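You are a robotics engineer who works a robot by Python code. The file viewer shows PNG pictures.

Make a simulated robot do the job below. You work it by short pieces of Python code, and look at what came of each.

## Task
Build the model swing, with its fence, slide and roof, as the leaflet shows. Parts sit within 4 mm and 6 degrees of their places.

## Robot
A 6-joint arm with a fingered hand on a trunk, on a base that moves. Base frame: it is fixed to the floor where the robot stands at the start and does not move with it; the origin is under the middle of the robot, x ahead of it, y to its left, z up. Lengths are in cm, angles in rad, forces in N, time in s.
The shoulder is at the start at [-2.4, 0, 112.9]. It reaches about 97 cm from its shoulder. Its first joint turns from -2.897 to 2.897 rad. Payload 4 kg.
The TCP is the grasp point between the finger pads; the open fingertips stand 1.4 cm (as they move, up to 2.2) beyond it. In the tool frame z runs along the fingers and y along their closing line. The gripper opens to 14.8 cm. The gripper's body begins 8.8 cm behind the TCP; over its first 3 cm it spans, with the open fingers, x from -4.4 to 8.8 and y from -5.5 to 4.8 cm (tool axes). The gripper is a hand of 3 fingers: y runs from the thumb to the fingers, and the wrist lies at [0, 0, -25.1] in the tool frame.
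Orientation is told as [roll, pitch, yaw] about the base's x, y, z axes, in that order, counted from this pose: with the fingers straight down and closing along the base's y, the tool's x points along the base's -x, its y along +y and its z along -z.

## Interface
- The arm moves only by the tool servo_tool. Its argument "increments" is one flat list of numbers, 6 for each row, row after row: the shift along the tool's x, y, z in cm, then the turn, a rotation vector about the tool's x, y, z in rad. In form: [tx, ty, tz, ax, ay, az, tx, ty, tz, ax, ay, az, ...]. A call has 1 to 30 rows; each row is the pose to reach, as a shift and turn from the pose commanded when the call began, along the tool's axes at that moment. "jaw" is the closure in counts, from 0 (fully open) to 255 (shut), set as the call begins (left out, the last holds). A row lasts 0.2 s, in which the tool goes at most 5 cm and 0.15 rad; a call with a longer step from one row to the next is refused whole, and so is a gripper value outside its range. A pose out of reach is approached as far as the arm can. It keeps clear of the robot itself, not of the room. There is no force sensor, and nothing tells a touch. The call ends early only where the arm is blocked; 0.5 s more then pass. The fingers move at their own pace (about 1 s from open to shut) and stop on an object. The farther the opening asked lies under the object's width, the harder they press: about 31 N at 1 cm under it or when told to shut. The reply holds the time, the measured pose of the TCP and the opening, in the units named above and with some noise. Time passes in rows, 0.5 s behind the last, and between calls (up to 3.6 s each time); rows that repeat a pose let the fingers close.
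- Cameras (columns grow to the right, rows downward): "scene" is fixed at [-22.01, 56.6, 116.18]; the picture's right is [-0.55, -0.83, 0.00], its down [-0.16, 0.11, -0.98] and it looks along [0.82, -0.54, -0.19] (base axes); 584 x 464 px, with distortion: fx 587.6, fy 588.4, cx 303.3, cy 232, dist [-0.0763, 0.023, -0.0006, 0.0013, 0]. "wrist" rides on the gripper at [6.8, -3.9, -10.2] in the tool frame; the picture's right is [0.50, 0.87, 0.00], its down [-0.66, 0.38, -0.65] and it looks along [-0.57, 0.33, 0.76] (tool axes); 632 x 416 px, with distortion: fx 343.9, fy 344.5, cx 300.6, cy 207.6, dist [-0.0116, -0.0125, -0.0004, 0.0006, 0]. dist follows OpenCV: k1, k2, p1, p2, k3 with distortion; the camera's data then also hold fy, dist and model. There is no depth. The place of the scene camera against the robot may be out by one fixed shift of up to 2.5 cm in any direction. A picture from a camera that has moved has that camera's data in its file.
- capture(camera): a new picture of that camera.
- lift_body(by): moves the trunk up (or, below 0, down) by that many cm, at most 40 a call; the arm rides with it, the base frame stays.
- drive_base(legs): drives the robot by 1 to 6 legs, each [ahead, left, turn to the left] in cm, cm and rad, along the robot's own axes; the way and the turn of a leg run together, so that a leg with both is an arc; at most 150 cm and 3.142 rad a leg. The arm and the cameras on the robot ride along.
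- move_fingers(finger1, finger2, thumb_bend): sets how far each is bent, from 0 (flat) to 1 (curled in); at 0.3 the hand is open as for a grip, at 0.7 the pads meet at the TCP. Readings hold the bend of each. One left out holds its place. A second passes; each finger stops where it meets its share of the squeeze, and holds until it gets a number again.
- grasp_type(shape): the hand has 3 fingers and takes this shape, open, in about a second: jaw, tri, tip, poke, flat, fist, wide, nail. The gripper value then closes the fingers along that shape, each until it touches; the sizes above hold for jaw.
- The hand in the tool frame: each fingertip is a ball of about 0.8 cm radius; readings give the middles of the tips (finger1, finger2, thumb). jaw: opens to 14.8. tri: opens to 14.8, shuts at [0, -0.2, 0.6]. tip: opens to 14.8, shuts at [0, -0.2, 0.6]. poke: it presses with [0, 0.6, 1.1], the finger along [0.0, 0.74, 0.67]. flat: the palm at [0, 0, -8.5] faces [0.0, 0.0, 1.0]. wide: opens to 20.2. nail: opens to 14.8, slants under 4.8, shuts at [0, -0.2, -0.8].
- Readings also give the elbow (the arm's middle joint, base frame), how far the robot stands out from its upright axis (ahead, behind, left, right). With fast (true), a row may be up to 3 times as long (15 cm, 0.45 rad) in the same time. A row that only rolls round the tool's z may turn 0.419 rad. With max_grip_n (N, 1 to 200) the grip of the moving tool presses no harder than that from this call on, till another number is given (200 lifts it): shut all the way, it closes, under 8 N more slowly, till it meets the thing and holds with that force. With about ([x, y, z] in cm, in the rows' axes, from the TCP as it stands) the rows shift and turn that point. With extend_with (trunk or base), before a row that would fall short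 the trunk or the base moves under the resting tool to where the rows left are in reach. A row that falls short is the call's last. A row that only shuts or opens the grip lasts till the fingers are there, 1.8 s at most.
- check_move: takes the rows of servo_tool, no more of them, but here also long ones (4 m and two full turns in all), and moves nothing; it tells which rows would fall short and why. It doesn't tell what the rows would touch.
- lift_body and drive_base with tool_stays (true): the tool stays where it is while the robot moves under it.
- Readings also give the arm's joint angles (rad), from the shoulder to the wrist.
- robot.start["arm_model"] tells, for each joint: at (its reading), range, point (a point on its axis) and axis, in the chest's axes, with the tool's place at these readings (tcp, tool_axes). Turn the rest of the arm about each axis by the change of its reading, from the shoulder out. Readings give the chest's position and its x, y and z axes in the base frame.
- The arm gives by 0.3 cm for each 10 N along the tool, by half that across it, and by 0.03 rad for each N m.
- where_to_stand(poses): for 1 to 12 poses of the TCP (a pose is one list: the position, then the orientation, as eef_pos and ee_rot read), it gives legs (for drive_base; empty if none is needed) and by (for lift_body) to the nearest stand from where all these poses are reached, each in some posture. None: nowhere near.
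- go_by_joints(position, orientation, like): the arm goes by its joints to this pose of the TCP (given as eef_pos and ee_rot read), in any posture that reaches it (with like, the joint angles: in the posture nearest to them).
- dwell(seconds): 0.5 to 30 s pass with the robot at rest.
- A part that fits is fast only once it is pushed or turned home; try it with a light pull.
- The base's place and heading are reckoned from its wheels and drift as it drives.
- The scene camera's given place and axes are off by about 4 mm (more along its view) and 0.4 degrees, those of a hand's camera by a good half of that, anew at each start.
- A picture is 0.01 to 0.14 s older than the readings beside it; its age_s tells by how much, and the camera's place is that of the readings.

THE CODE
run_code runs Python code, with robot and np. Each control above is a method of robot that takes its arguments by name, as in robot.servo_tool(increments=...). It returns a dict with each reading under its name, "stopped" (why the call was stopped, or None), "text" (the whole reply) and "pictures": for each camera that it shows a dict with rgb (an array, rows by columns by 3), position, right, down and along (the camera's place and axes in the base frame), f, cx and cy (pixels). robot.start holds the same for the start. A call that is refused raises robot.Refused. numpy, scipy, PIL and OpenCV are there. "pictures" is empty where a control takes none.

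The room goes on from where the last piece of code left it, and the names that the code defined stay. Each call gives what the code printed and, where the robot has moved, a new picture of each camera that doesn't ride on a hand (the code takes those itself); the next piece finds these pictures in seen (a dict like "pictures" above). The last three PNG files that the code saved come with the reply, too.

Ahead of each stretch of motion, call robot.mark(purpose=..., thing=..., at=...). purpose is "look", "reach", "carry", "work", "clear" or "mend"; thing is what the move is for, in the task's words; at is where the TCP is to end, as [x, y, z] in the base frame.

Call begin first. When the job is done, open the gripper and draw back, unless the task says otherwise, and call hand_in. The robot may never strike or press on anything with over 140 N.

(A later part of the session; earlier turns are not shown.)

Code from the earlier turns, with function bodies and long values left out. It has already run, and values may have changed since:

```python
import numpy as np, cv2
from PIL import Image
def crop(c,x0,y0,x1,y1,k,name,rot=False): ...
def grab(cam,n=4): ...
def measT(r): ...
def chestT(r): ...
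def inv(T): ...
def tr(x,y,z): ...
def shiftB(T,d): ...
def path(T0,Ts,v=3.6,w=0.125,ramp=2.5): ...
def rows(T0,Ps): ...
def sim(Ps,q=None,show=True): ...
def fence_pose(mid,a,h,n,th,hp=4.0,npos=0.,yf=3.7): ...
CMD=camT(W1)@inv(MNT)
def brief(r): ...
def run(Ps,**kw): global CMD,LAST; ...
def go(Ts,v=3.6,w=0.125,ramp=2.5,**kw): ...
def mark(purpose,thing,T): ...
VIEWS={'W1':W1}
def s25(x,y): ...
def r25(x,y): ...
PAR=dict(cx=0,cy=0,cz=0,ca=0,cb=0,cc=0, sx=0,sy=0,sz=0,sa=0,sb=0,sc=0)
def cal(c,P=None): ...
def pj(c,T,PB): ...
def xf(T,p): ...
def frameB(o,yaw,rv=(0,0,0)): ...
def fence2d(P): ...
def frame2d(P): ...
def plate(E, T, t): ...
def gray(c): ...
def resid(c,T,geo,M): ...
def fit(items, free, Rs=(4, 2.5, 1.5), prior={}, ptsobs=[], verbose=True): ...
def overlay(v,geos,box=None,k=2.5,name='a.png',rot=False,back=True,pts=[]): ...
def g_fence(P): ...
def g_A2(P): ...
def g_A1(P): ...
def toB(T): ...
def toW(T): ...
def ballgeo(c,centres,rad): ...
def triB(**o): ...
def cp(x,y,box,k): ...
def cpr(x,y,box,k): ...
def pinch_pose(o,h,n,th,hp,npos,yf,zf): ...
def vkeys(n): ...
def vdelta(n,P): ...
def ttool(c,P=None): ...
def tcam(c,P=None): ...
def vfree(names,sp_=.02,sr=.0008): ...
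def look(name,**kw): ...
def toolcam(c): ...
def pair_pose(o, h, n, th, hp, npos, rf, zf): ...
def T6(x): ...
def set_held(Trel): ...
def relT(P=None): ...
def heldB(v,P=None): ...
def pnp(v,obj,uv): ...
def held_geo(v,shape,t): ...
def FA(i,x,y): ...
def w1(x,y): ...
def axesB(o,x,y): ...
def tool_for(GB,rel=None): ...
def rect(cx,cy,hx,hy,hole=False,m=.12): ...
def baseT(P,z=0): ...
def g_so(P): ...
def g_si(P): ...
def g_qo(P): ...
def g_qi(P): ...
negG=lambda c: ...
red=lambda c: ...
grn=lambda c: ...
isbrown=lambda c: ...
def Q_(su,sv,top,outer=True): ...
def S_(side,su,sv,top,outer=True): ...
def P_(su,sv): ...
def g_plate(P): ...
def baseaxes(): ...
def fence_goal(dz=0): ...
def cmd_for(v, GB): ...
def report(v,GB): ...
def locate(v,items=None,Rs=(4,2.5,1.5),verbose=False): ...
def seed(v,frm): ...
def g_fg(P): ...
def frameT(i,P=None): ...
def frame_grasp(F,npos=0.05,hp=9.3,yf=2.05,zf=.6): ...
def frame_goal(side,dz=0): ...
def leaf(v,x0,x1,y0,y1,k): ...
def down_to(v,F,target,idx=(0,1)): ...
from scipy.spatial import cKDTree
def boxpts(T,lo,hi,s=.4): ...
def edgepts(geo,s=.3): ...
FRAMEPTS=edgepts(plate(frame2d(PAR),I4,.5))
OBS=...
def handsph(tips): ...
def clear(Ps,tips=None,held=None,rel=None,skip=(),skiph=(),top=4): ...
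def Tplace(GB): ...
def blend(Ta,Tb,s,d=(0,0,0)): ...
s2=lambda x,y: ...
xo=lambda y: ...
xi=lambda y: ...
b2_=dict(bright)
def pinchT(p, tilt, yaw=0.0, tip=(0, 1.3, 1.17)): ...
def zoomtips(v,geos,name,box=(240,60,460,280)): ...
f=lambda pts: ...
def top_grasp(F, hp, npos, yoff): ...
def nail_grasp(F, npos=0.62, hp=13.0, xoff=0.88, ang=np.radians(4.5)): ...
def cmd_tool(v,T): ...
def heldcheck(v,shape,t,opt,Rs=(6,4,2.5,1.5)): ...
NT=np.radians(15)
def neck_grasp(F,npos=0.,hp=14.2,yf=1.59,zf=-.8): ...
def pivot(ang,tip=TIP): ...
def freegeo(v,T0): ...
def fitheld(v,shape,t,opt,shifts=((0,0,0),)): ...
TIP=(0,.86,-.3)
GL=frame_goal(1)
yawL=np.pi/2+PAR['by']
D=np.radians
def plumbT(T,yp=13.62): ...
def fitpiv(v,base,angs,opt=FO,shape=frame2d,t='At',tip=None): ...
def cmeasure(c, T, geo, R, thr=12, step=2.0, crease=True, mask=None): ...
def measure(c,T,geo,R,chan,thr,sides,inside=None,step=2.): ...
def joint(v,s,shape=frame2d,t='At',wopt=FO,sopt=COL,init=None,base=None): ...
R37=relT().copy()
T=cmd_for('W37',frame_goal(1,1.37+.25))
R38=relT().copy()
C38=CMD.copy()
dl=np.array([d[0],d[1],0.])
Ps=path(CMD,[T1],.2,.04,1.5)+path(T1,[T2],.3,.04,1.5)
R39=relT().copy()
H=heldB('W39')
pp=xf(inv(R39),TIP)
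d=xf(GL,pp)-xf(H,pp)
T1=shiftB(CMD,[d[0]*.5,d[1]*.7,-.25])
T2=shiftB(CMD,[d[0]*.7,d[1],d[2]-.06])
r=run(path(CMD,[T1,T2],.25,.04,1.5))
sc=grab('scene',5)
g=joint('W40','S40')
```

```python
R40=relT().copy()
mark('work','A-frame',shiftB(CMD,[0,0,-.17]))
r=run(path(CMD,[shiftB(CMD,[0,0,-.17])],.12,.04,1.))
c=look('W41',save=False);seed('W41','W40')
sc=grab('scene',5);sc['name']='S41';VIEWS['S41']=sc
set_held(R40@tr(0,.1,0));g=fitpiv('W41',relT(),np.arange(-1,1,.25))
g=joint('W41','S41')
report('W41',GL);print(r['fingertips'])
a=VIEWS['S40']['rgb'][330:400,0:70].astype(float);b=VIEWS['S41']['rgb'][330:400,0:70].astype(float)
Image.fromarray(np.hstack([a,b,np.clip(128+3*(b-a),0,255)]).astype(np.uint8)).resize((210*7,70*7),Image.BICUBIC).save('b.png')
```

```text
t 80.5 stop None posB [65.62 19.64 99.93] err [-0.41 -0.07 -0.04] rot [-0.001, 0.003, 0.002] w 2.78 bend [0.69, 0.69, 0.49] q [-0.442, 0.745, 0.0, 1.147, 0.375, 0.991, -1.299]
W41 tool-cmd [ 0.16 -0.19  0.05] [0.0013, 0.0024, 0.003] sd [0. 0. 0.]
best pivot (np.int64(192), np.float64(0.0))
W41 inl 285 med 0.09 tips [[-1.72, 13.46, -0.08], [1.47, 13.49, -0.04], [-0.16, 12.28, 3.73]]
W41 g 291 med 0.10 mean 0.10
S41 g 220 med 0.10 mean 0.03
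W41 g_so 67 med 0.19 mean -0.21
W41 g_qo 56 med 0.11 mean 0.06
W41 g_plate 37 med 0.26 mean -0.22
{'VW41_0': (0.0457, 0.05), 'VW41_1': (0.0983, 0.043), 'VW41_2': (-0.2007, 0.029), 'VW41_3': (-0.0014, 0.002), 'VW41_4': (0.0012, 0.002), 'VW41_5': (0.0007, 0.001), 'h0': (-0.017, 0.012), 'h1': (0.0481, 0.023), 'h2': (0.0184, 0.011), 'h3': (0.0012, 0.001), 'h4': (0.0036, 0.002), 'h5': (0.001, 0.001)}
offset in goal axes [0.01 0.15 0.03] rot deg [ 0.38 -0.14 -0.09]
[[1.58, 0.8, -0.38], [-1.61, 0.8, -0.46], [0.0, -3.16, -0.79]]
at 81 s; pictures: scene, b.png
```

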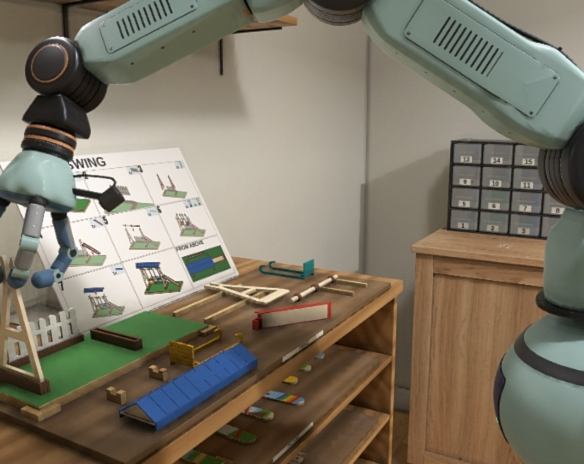

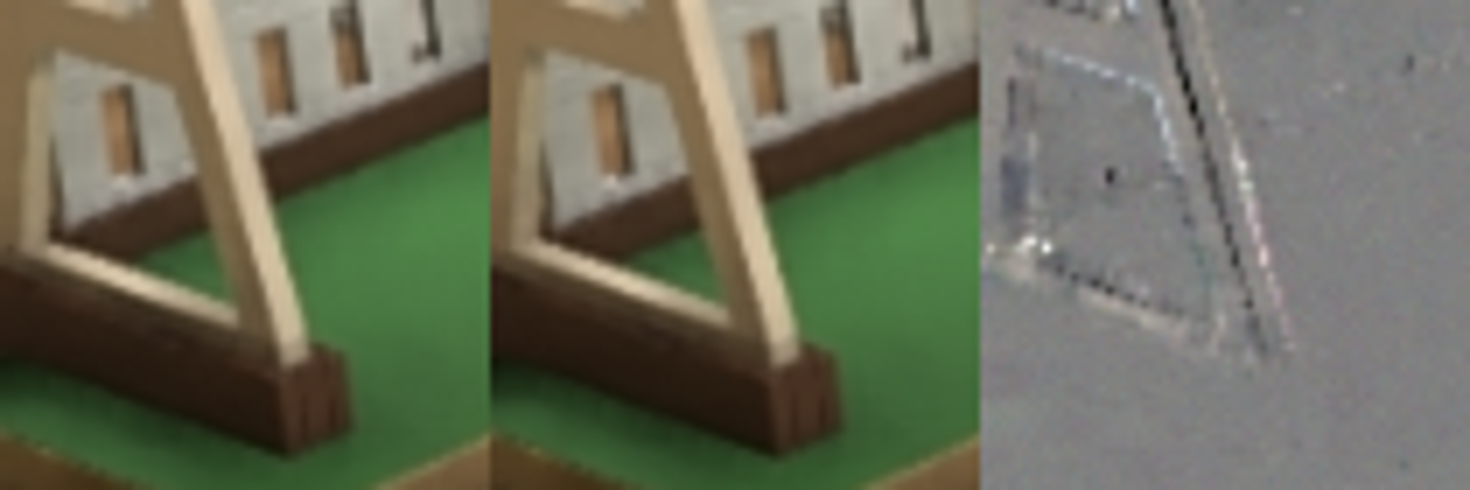

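```python
print(NT)
FL=frame_goal(1,.1)
OBS['frameL']=xf(FL,FRAMEPTS)
F2=frameT(2);G2=neck_grasp(F2);H2=shiftB(G2,[0,0,2.])
OPEN173=[[2.75,1.59,-.8],[-2.75,1.59,-.8],[0,-3.18,-.8]]
A=shiftB(CMD,[0,-2.2,1.6]);B_=blend(CMD,H2,.3,[-2,0,3]);C_=blend(CMD,H2,.75,[-2.5,0,3.])
WP=[A,B_,C_,shiftB(H2,[-.2,0.4,1.2]),H2]
Ps=path(CMD,WP,3.2,.12,2.5);sim(Ps);clear(Ps,tips=OPEN173,top=7)
clear([G2],tips=OPEN173,top=5)
```

```text
0.2617993877991494
n 19 maxerr 0.00 maxstep [0.04 0.09 0.13 0.03 0.07 0.1 ] end [ 0.11  1.02  0.87 -0.01  1.38 -0.09] min|q6| 0.99 margin 0.62
   hand-frameL (0.49, 0, [2.8, 1.6, -0.8])
   hand-A2 (1.42, 18, [-2.8, 1.6, -0.8])
   hand-board (2.21, 18, [-2.8, 1.6, -0.8])
   hand-shelf (3.29, 2, [0.0, 0.0, -25.1])
   hand-leaflet (3.5, 18, [-4.9, 2.8, -4.4])
   hand-fence (7.77, 6, [-2.8, 1.6, -0.8])
   hand-plate (7.89, 13, [3.7, 2.1, -1.4])
   hand-board (0.21, 0, [-2.8, 1.6, -0.8])
   hand-A2 (0.36, 0, [0.0, -3.2, -0.8])
   hand-leaflet (2.53, 0, [-4.9, 2.8, -4.4])
   hand-teal (8.62, 0, [-4.9, 2.8, -4.4])
   hand-beam (9.82, 0, [-0.0, -4.6, -2.1])
at 81 s; pictures: none, as the robot has not moved
```

```python
mark('clear','A-frame',A)
r=run([CMD.copy()],jaw=173);print(r['fingertips'])
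if abs(r['fingertips'][0][0])>2.4:
    mark('reach','second A-frame',G2)
    r=run(Ps)
    c=look('W42');
    for k in vkeys('W42'):PAR[k]=0.
    locate('W42',[('W42',g_A2,b2_)]);overlay('W42',[g_A2],None,2.5,'a.png');print(r['fingertips'])
```

```text
t 81.2 stop None posB [65.73 19.82 99.91] err [-0.3   0.11 -0.06] rot [0.001, 0.003, 0.002] w 3.31 bend [0.67, 0.66, 0.43] q [-0.442, 0.747, 0.0, 1.148, 0.375, 0.99, -1.299]
[[1.91, 0.94, -0.41], [-1.86, 0.99, -0.47], [-0.05, -3.6, -0.43]]
at 81 s; pictures: scene
```

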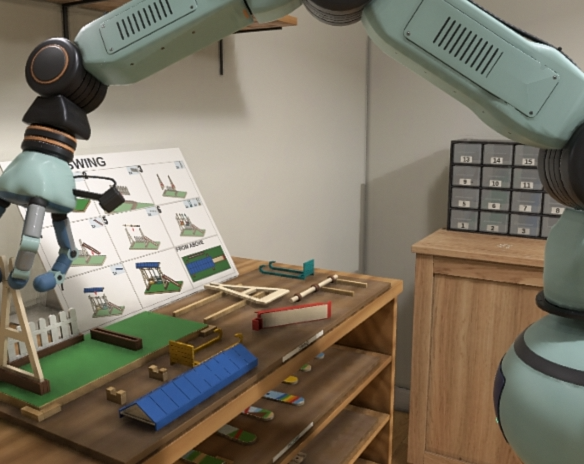

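```python
r=robot.capture(camera='wrist');print(r.keys());print(r.get('fingertips'),r.get('t'),r['text'][:600])
crop(r['pictures']['wrist'],0,0,632,416,2,'a.png')
```

```text
dict_keys(['stopped', 'text', 'taken', 'pictures'])
None None taken
at 81 s; pictures: a.png
```

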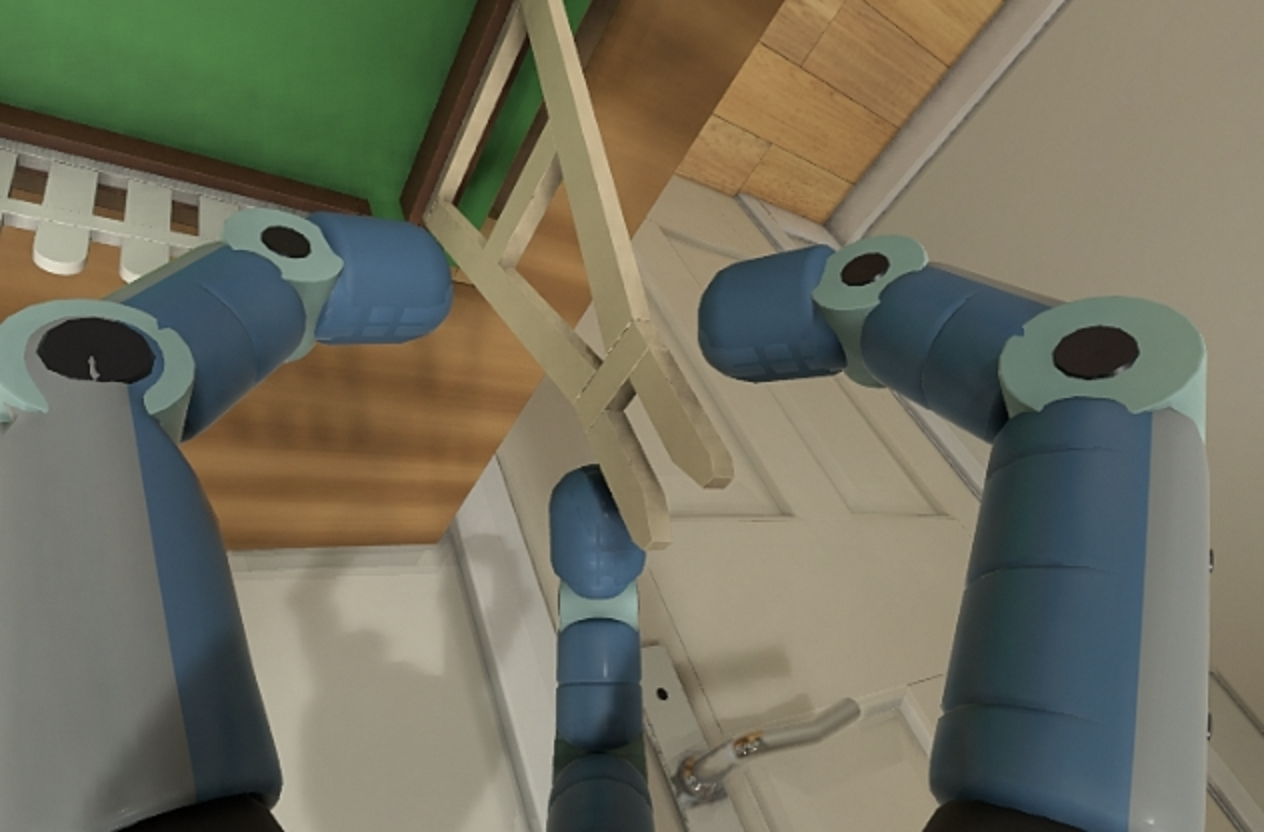

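```python
mark('reach','second A-frame',G2)
r=run(Ps)
c=look('W42');
for k in vkeys('W42'):PAR[k]=0.
locate('W42',[('W42',g_A2,b2_)]);overlay('W42',[g_A2],None,2.5,'a.png');print(r['fingertips'])
```

```text
t 85.5 stop None posB [ 68.86 -24.43  88.7 ] err [-0.27 -0.02 -0.01] rot [0.0, 0.001, -0.0] w 4.87 bend [0.61, 0.61, 0.49] q [0.115, 1.014, 0.0, 0.89, -0.01, 1.372, -0.098]
W42 tool-cmd [ 0.04 -0.21  0.13] [0.0017, 0.0009, 0.0004] sd [0. 0. 0.]
W42 delta [-0.052, 0.1731, -0.1524, 0.004, 0.0073, 0.0001] [239]
[[2.66, 1.55, -0.76], [-2.85, 1.6, -0.75], [0.05, -3.25, -0.82]]
at 86 s; pictures: scene, a.png
```

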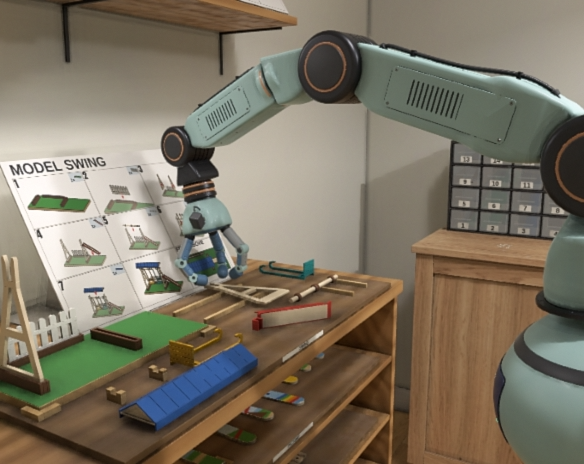

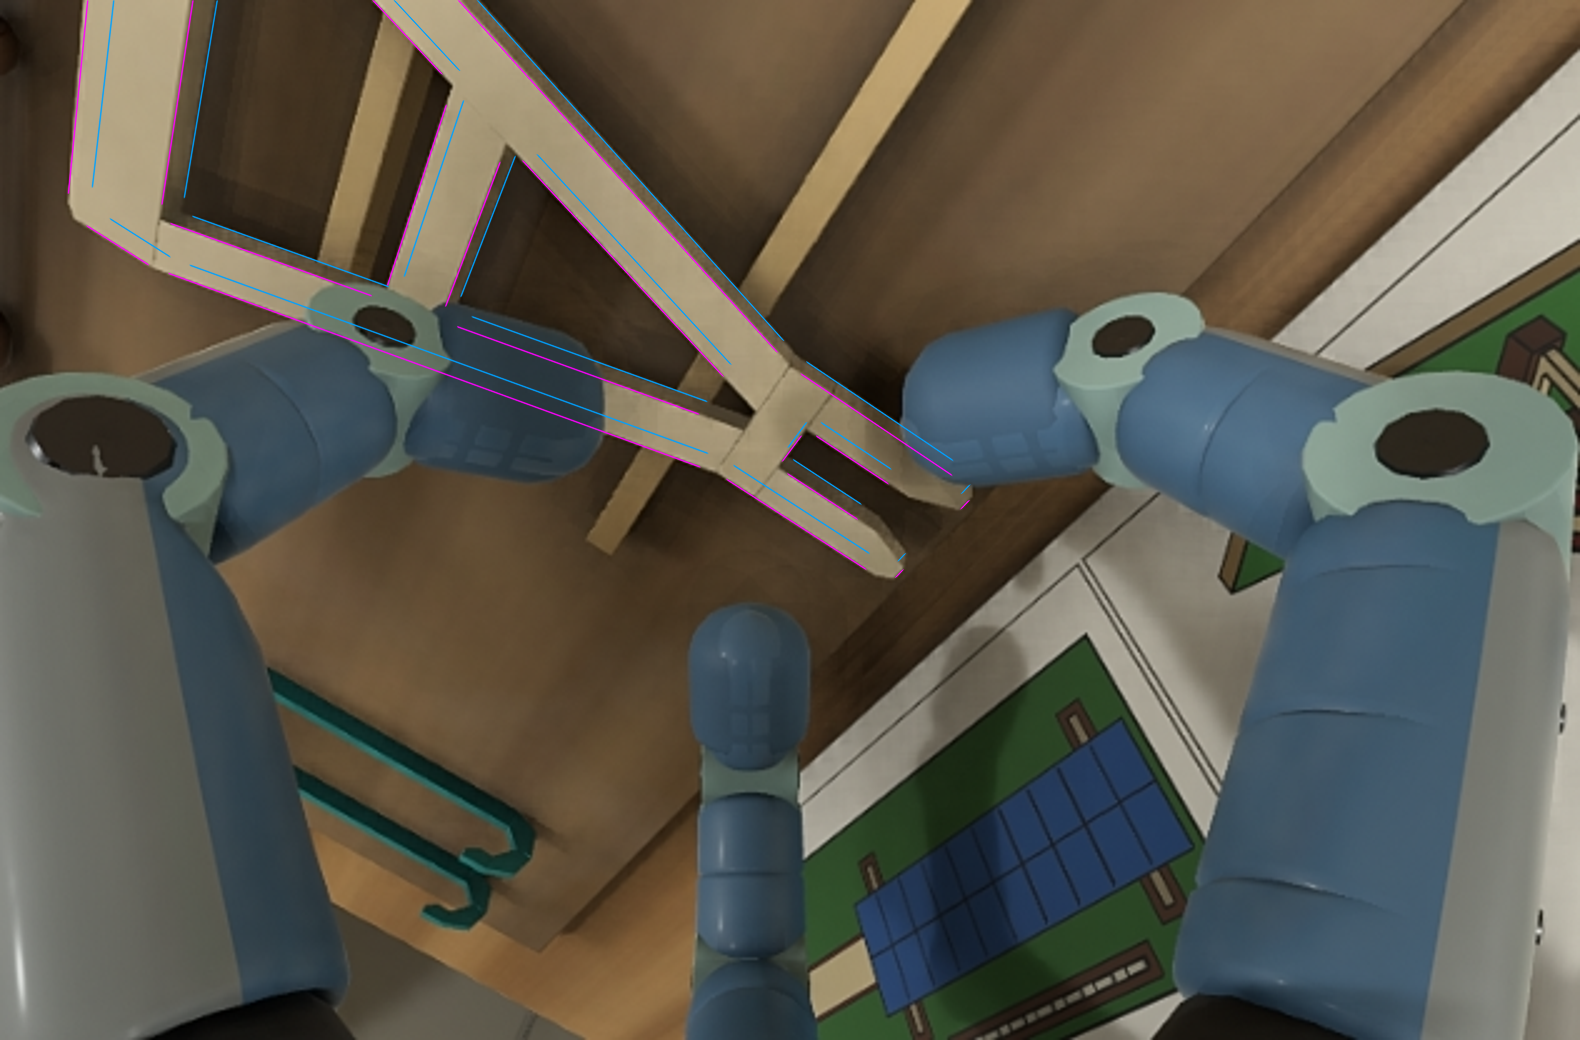

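```python
F1=frameT(1)
for v,F in (('W30',F1),('W31',F1),('W32',F1),('W42',F2)):
    c=VIEWS[v];print(v,xf(inv(F),xf(toB(ttool(c)),c['r']['fingertips'])).round(2).tolist(),'tips',c['r']['fingertips'],'cmd',xf(inv(F),toB(c['cmd'])[:3,3]).round(2),'fit',xf(inv(F),toB(ttool(c))[:3,3]).round(2))
T=down_to('W42',F2,[-.05,14.1,-.02]);print(xf(inv(F2),toB(T)[:3,3]).round(2))
```

```text
W30 [[-2.81, 14.08, 1.95], [2.66, 14.07, 2.01], [-0.06, 9.47, 3.23]] tips [[2.76, 1.62, -0.76], [-2.71, 1.61, -0.81], [0.0, -3.16, -0.79]] cmd [-0.   12.46  1.64] fit [-0.05 12.31  1.64]
W31 [[-2.25, 13.69, -0.09], [2.02, 13.6, -0.09], [-0.16, 9.49, 1.37]] tips [[2.11, 1.27, -0.49], [-2.16, 1.19, -0.47], [0.0, -3.16, -0.79]] cmd [ 0.02 12.48 -0.36] fit [-0.14 12.33 -0.23]
W32 [[-1.94, 13.51, 0.04], [1.65, 13.47, 0.07], [-0.16, 9.55, 1.48]] tips [[1.8, 1.04, -0.45], [-1.79, 1.0, -0.46], [0.0, -3.16, -0.79]] cmd [ 0.02 12.48 -0.3 ] fit [-0.14 12.39 -0.11]
W42 [[-2.71, 14.09, 2.02], [2.8, 14.12, 1.96], [-0.11, 9.47, 3.33]] tips [[2.66, 1.55, -0.76], [-2.85, 1.6, -0.75], [0.05, -3.25, -0.82]] cmd [ 0.   12.46  1.64] fit [-0.06 12.39  1.68]
[-0.09 12.45 -0.37]
at 86 s; pictures: none, as the robot has not moved
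```

```python
T=shiftB(T,F2[:3,:3]@np.array([.13,0.02,0.]))
r=go(T,.9,.05,1.5,max_grip_n=8)
r=robot.move_fingers(finger1=.87,finger2=.87);LAST=r;print(r['fingertips'],r['bend'])
T_=shiftB(CMD,[0,0,.06]);r=run([T_]*3);print(r['fingertips'])
c=look('W43',save=False);seed('W43','W42');locate('W43',[('W43',g_A2,b2_)])
print(xf(inv(F2),xf(toB(ttool(c)),c['r']['fingertips'])).round(2).tolist())
overlay('W43',[g_A2],None,2.5,'a.png')
```

```text
t 86.6 stop None posB [ 68.83 -24.28  86.6 ] err [-0.31  0.17 -0.11] rot [0.0, 0.001, -0.0] w 4.87 bend [0.61, 0.61, 0.49] q [0.115, 1.045, 0.0, 0.89, -0.01, 1.34, -0.098]
[[2.06, 1.28, -0.49], [-2.06, 1.31, -0.63], [0.05, -3.25, -0.82]] [0.65, 0.65, 0.5]
t 88.8 stop None posB [ 68.85 -24.34  86.8 ] err [-0.29  0.11  0.03] rot [-0.002, 0.001, -0.001] w 2.96 bend [0.68, 0.66, 0.49] q [0.115, 1.042, 0.0, 0.89, -0.009, 1.34, -0.098]
[[1.71, 0.83, -0.39], [-1.97, 1.0, -0.47], [0.05, -3.14, -0.8]]
W43 tool-cmd [ 0.21 -0.21  0.07] [-0.0006, 0.0003, -0.0018] sd [0. 0. 0.]
W43 delta [0.0317, 0.3314, -0.1603, -0.0003, 0.0091, 0.0123] [185]
[[-1.99, 13.54, -0.08], [1.69, 13.68, -0.07], [-0.37, 9.79, 1.33]]
at 89 s; pictures: scene, a.png
```

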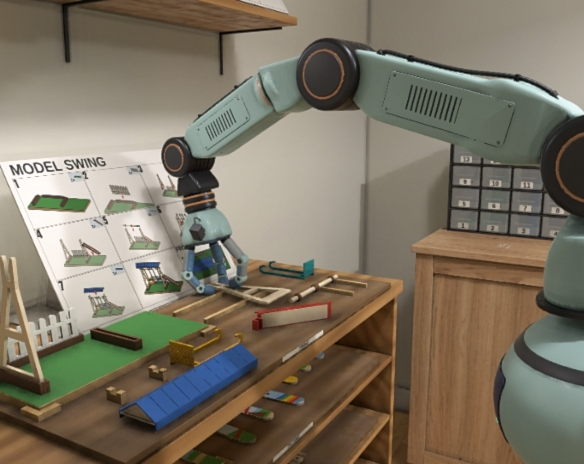

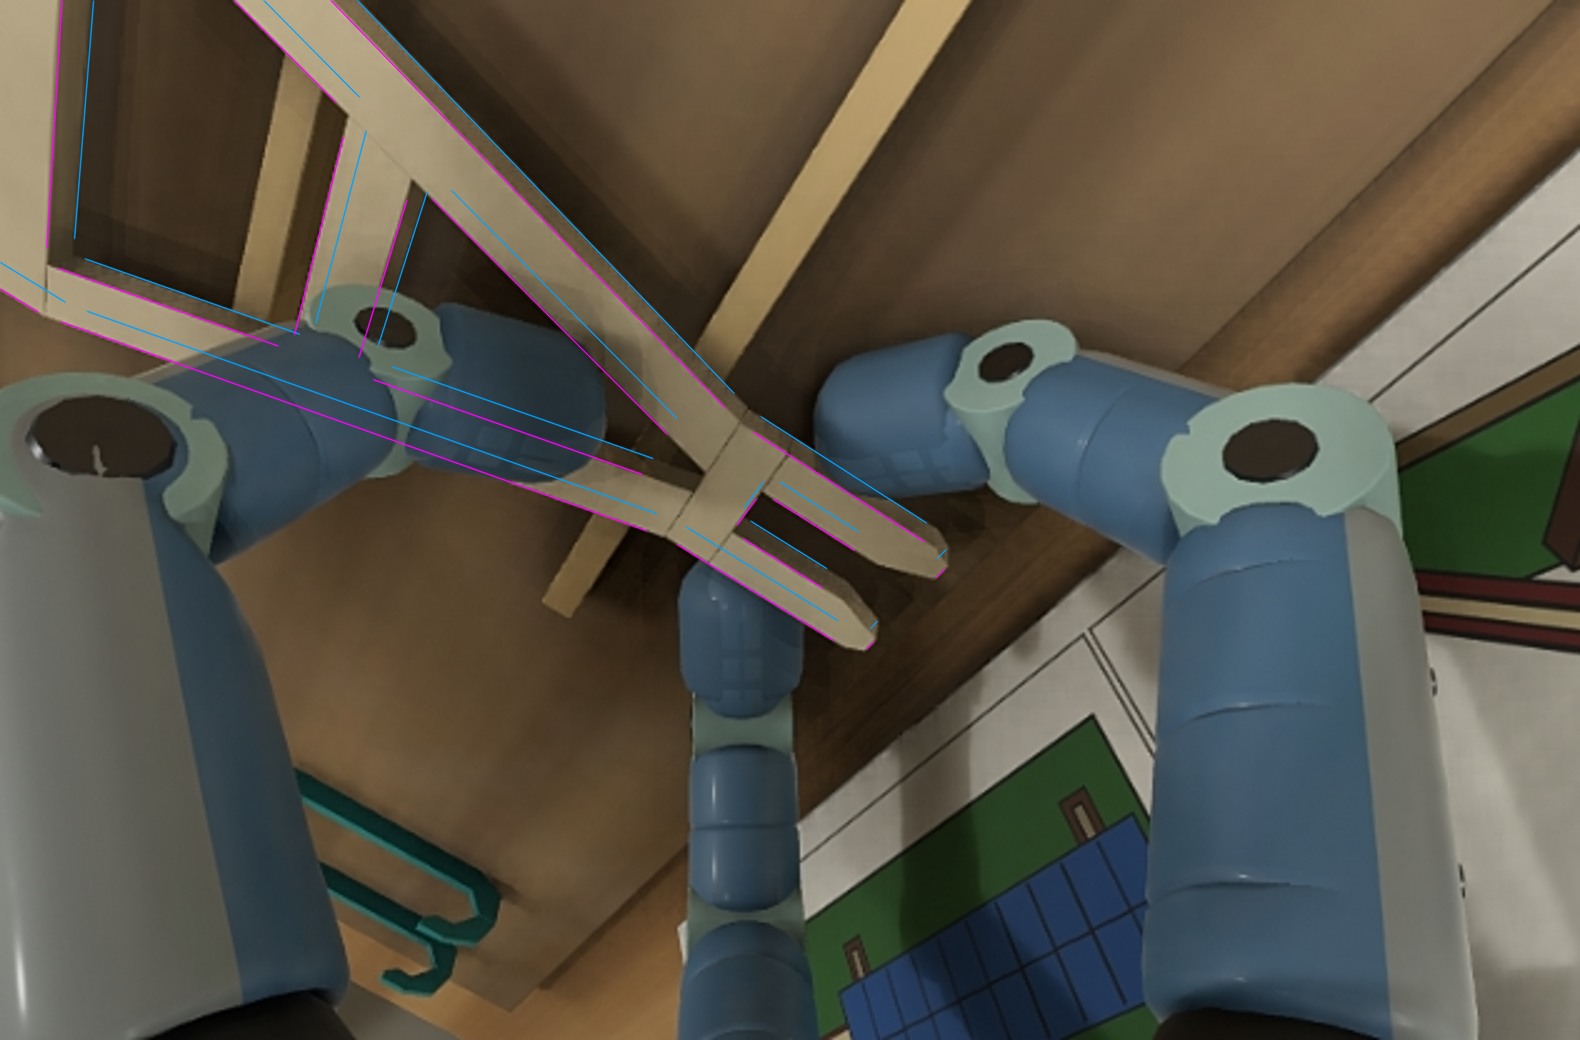

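```python
set_held(inv(toB(ttool(c)))@F2);R43=relT().copy()
yaw2=PAR['A2y']+np.pi/2
p0=xf(toB(CMD),TIP);print(p0)
h2=F2[:3,1]
mark('carry','second A-frame',pinchT(xf(frame_goal(-1),[0,13.62,0]),D(-23),yawL,TIP))
T=pinchT(p0+[0,0,3.]-.25*h2,D(15),yaw2,TIP)
r=go(T,.8,.05,2);print(r['fingertips'])
c=look('W44',save=False);seed('W44','W42')
g=fitpiv('W44',R43,np.arange(-22,2,.5));print(heldB('W44').round(2))
overlay('W44',[g],None,2.5,'a.png')
```

```text
[ 70.05 -24.47  86.83]
t 90.3 stop None posB [ 68.73 -24.45  89.68] err [-0.16 -0.   -0.09] rot [-0.001, 0.001, -0.001] w 3.14 bend [0.66, 0.67, 0.49] q [0.115, 0.988, 0.0, 0.915, -0.01, 1.37, -0.098]
[[1.71, 1.09, -0.16], [-1.86, 0.91, -0.4], [0.05, -3.14, -0.8]]
W44 tool-cmd [ 0.08 -0.14  0.11] [-0.0007, -0.002, -0.0029] sd [0. 0. 0.]
best pivot (np.int64(88), np.float64(-18.0))
W44 inl 117 med 0.20 tips [[-1.58, 13.57, -1.17], [1.99, 13.43, -0.88], [-0.02, 10.45, 1.81]]
[[  0.01   0.94  -0.35  56.92]
 [ -1.     0.02   0.01 -24.43]
 [  0.01   0.35   0.94  86.07]
 [  0.     0.     0.     1.  ]]
at 90 s; pictures: scene, a.png
```

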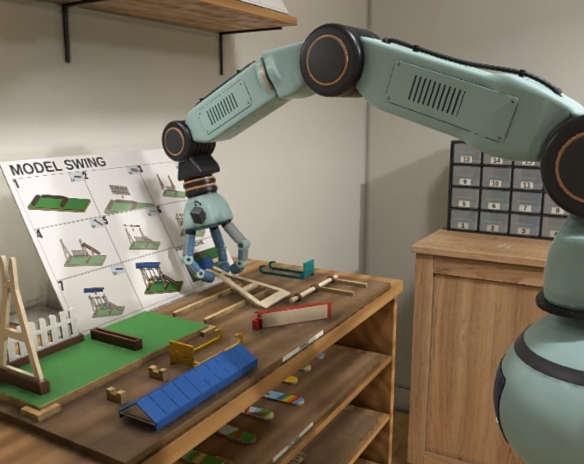

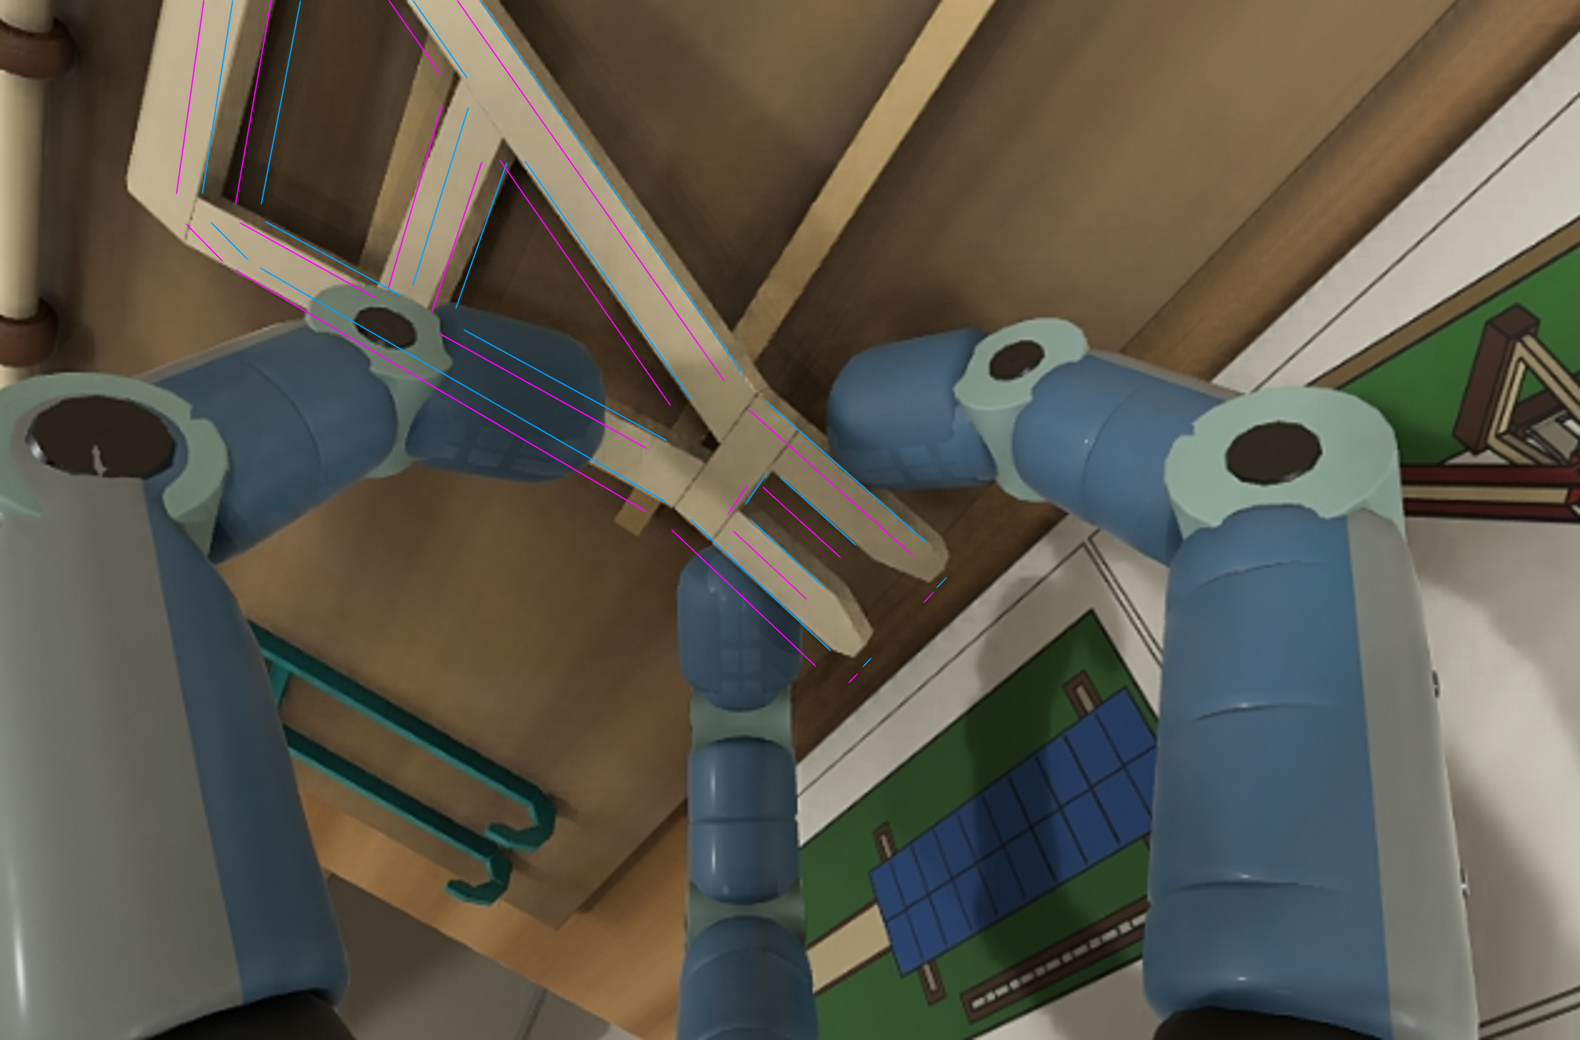

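```python
xo_=lambda y:4+(PAR['Afo']/2-4)*(y-PAR['Ab'])/(PAR['At0']-PAR['Ab']);xi_=lambda y:xo_(y)-PAR['Alw']
obj=[(4,1.72,.25),(1.19,12,.25),(-1.19,12,.25),(1.19,12.78,.25),(-1.19,12.78,.25),(-xi_(5.75),5.75,.25),(-xi_(6.76),6.76,.25),(3.0,1.72,.25)]
uv=[s25(*p) for p in [(185,240),(675,508),(757,392),(712,541),(797,430),(461,73),(503,141),(200,194)]]
set_held(pnp('W44',obj,uv));g=fitheld('W44',frame2d,'At',b2_);R44=relT().copy();print(heldB('W44').round(2));print(R44.round(3))
zoomtips('W44',[g],'a.png')
print(xf(inv(R43),VIEWS['W43']['r']['fingertips']).round(2))
overlay('W33',[],(240,60,460,280),5.5,'b.png')
```

```text
W44 inliers 230 med 0.05 tips [[-1.86, 13.67, -0.15], [1.73, 13.67, -0.14], [0.04, 10.33, 2.35]]
[[ -0.05   0.97  -0.25  56.66]
 [ -1.    -0.03   0.08 -24.03]
 [  0.07   0.25   0.97  86.56]
 [  0.     0.     0.     1.  ]]
[[ -1.    -0.01   0.08   0.03]
 [ -0.05   0.87  -0.49 -10.96]
 [ -0.06  -0.49  -0.87   6.35]
 [  0.     0.     0.     1.  ]]
[[-1.99 13.54 -0.08]
 [ 1.69 13.68 -0.07]
 [-0.37  9.79  1.33]]
at 90 s; pictures: a.png, b.png
```

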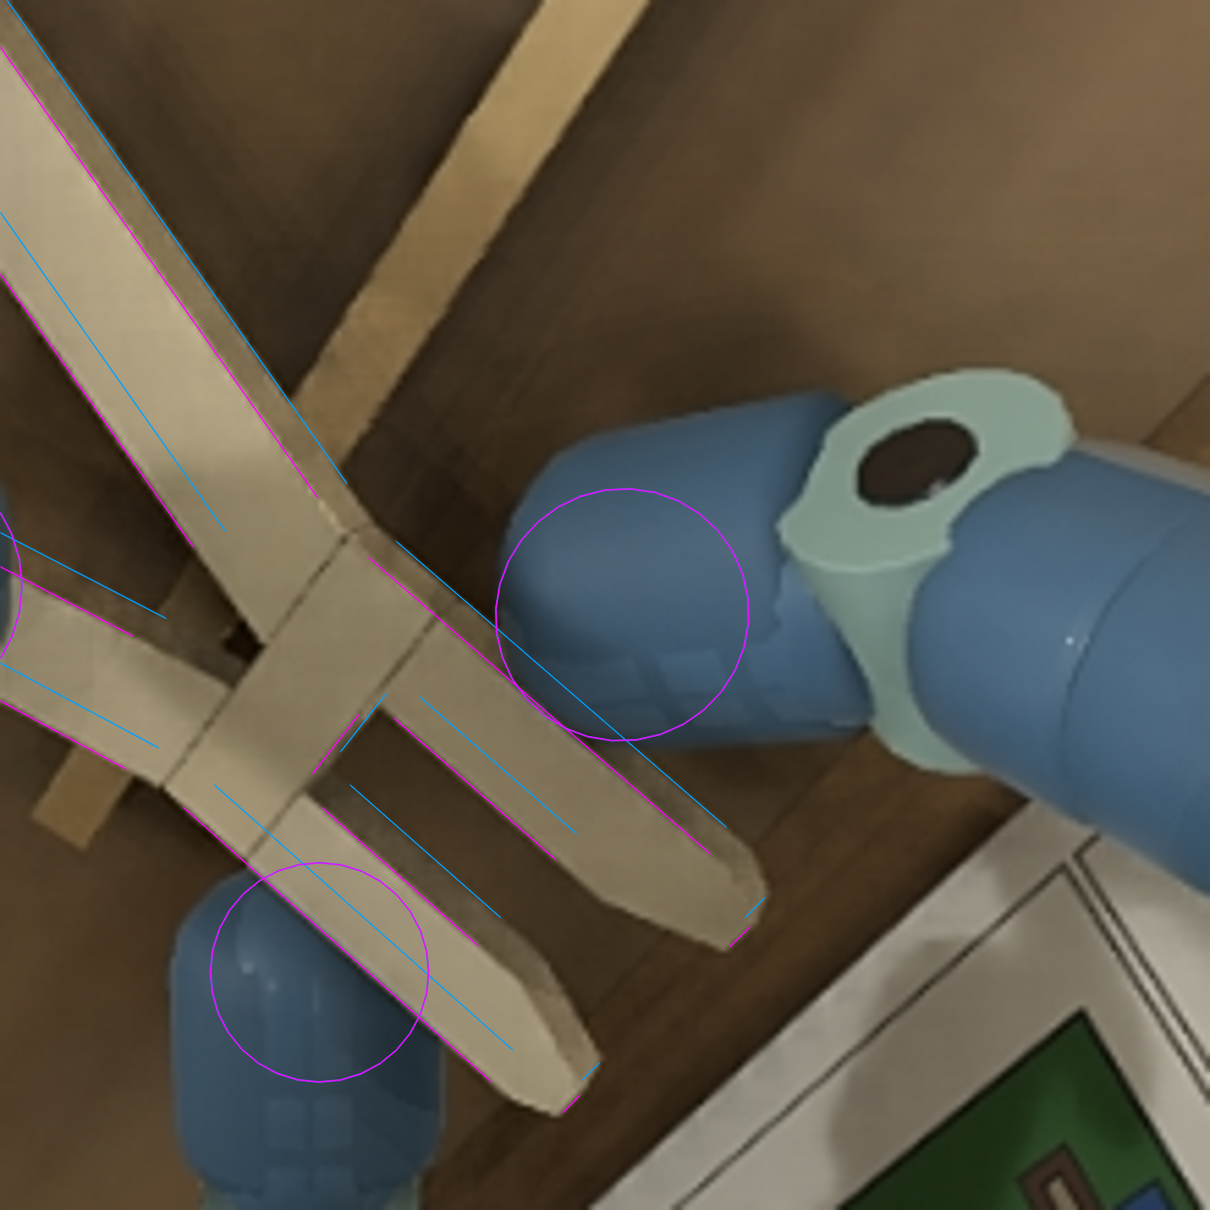

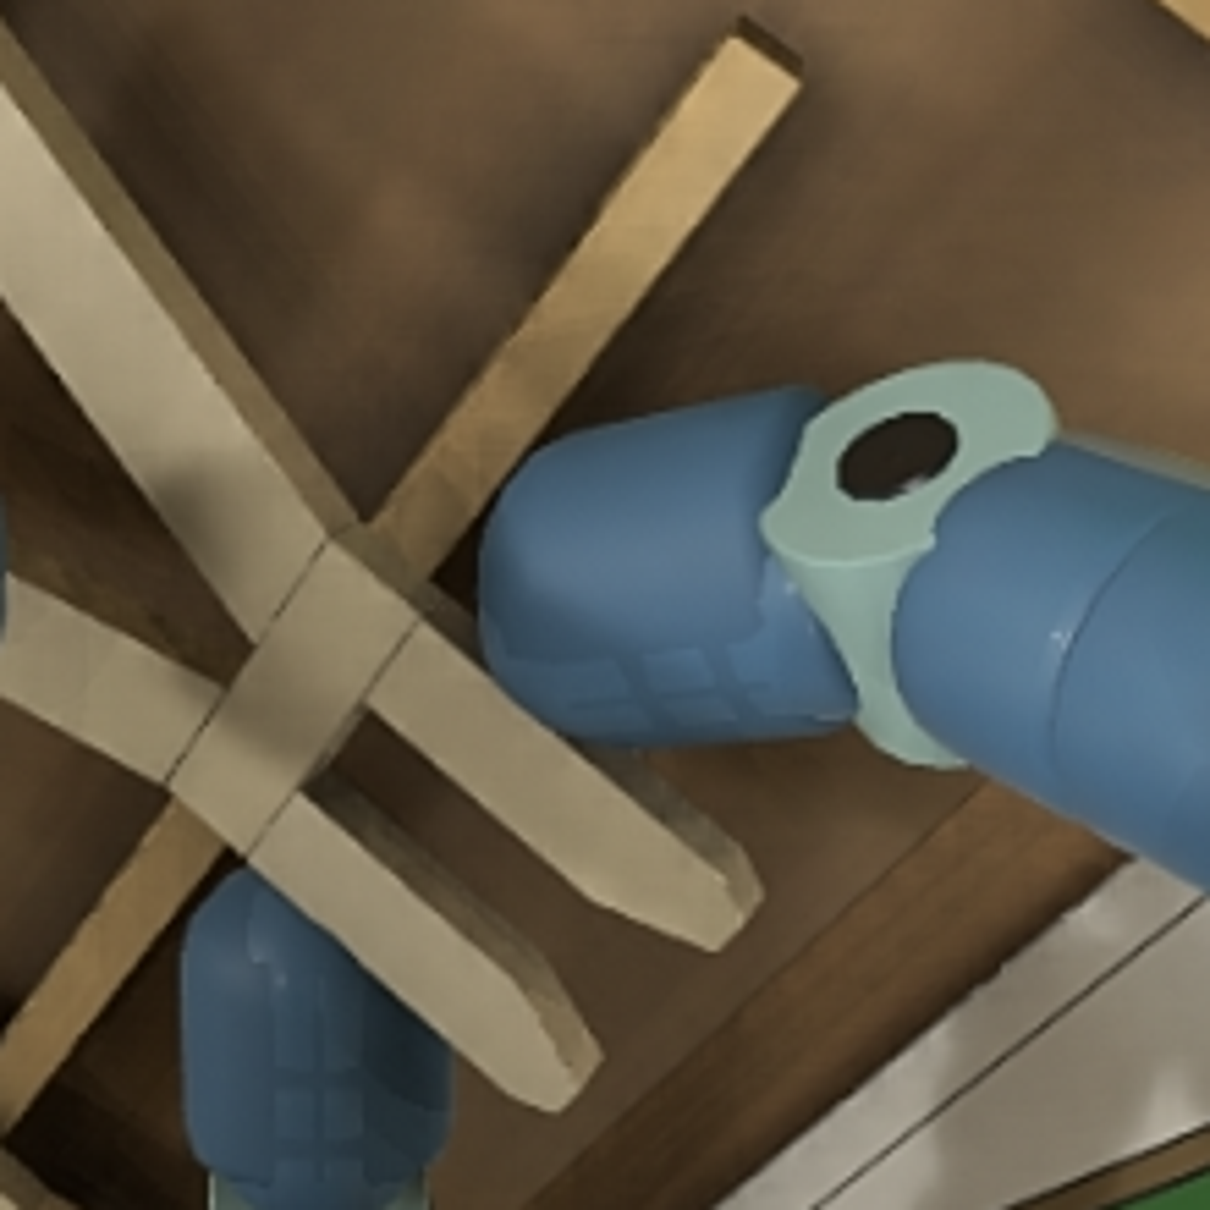

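```python
tp=np.array(LAST['fingertips']);TIP=tuple(tp[:2].mean(0))
xx=-R44[:3,0];zz=np.array([0,0,1.]);zz=zz-xx*(xx@zz);zz/=np.linalg.norm(zz)
TP=np.eye(4);TP[:3,:3]=np.array([xx,np.cross(zz,xx),zz]).T;TP[:3,3]=TIP
def pT(p,tilt,yaw): return pinchT(p,D(tilt),yaw,(0,0,0))@inv(TP)
def pivot(ang,tip=None):
    set_held(TP@T6([0,0,0,ang,0,0])@inv(TP)@relT())
GR=frame_goal(-1);pinR=xf(GR,[0,13.67,0]);print(pinR,xf(toB(CMD),TIP))
OBS.pop('A2',None)
WP=[pT([68.2,-24.4,94.0],11,yaw2),pT([65.1,-24.3,97.4],3,yaw2),pT([62.3,-24.25,99.0],-7,yaw2),pT([59.8,-24.2,100.2],-16,yaw2),pT([59.4,-24,101.8],-21,yaw2),
    pT([60.,-20.5,103.6],-23,D(12)),pT([62.8,-8,104.0],-23,D(56)),pT([65.1,2.5,103.5],-23,D(85)),pT(pinR+[0,.43,1.37+.4],-23,yawL)]
Ps=path(CMD,WP,2.1,.10,3);Q=sim(Ps);clear(Ps)
for i,T in enumerate(Ps):
    TB=toB(T@TP);G=axesB(TB[:3,3],-TB[:3,0],[0,0,1.])@tr(0,-13.67,0);pts=xf(G,FRAMEPTS);dm={nm:cKDTree(o).query(pts)[0].min() for nm,o in OBS.items() if nm!='board'};k=min(dm,key=dm.get)
    if i>7:print(i,TB[:3,3].round(1),k,round(dm[k],1))
```

```text
[ 65.6    5.14 100.86] [ 69.93 -24.54  89.78]
n 29 maxerr 0.00 maxstep [0.03 0.1  0.17 0.1  0.16 0.15] end [-0.2   0.62  1.32  0.43  1.1  -1.62] min|q6| 0.46 margin 0.53
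   hand-shelf (2.2, 25, [0.0, 0.0, -25.1])
   hand-board (3.13, 0, [1.7, 1.1, -0.2])
   hand-leaflet (4.62, 0, [-4.5, 2.6, -4.2])
   hand-teal (9.66, 0, [-4.5, 2.6, -4.2])
8 [ 60.1 -24.3  99.9] beam 5.2
9 [ 59.5 -24.1 101.4] beam 4.6
10 [ 59.4 -23.3 102.6] beam 4.8
11 [ 59.7 -21.6 103.4] beam 5.6
12 [ 60.1 -20.  103.6] beam 6.5
13 [ 60.4 -18.5 103.7] slide 7.0
14 [ 60.8 -17.  103.8] slide 6.3
15 [ 61.1 -15.5 103.9] slide 5.6
16 [ 61.5 -13.9 103.9] plate 4.7
17 [ 61.8 -12.3 104. ] plate 3.8
18 [ 62.2 -10.7 104. ] plate 3.2
19 [ 62.6  -9.  104. ] plate 3.1
20 [ 63.   -7.2 104. ] plate 3.1
21 [ 63.4  -5.3 104. ] plate 3.1
22 [ 63.9  -3.3 103.9] plate 3.0
23 [ 64.3  -1.3 103.8] plate 2.9
24 [ 64.8   0.7 103.7] plate 2.8
25 [ 65.1   2.7 103.5] sockR 1.8
26 [ 65.4   4.3 103.1] sockR 0.8
27 [ 65.6   5.3 102.7] sockR 0.5
28 [ 65.6   5.6 102.6] sockR 0.4
at 90 s; pictures: none, as the robot has not moved
```

```python
r=run(Ps);print(r['fingertips'])
c=look('W45',save='c.png');seed('W45','W40')
sc=grab('scene',5);sc['name']='S45';VIEWS['S45']=sc
set_held(R44);pivot(D(-35));g=fitpiv('W45',relT(),np.arange(-8,8,.5))
overlay('W45',[g,g_so,g_qo,g_plate],(100,0,420,280),4,'a.png')
overlay('S45',[g,g_so],(60,220,170,370),8,'b.png');report('W45',GR)
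```

```text
t 96.4 stop None posB [ 65.31   4.74 101.99] err [-0.23 -0.01  0.  ] rot [0.0, 0.003, 0.0] w 3.16 bend [0.66, 0.67, 0.49] q [-0.202, 0.607, 0.0, 1.332, 0.429, 1.093, -1.621]
[[1.71, 1.09, -0.16], [-1.86, 0.91, -0.4], [-0.01, -3.19, -0.84]]
W45 tool-cmd [ 0.18 -0.04  0.04] [0.0002, 0.0048, -0.0025] sd [0. 0. 0.]
best pivot (np.int64(170), np.float64(-2.5))
W45 inl 301 med 0.17 tips [[-1.79, 13.64, -0.17], [1.79, 13.72, -0.22], [0.26, 12.46, 3.85]]
offset in goal axes [-0.58  1.9   0.22] rot deg [-1.37 -0.66 -1.28]
at 96 s; pictures: scene, c.png, a.png, b.png
```

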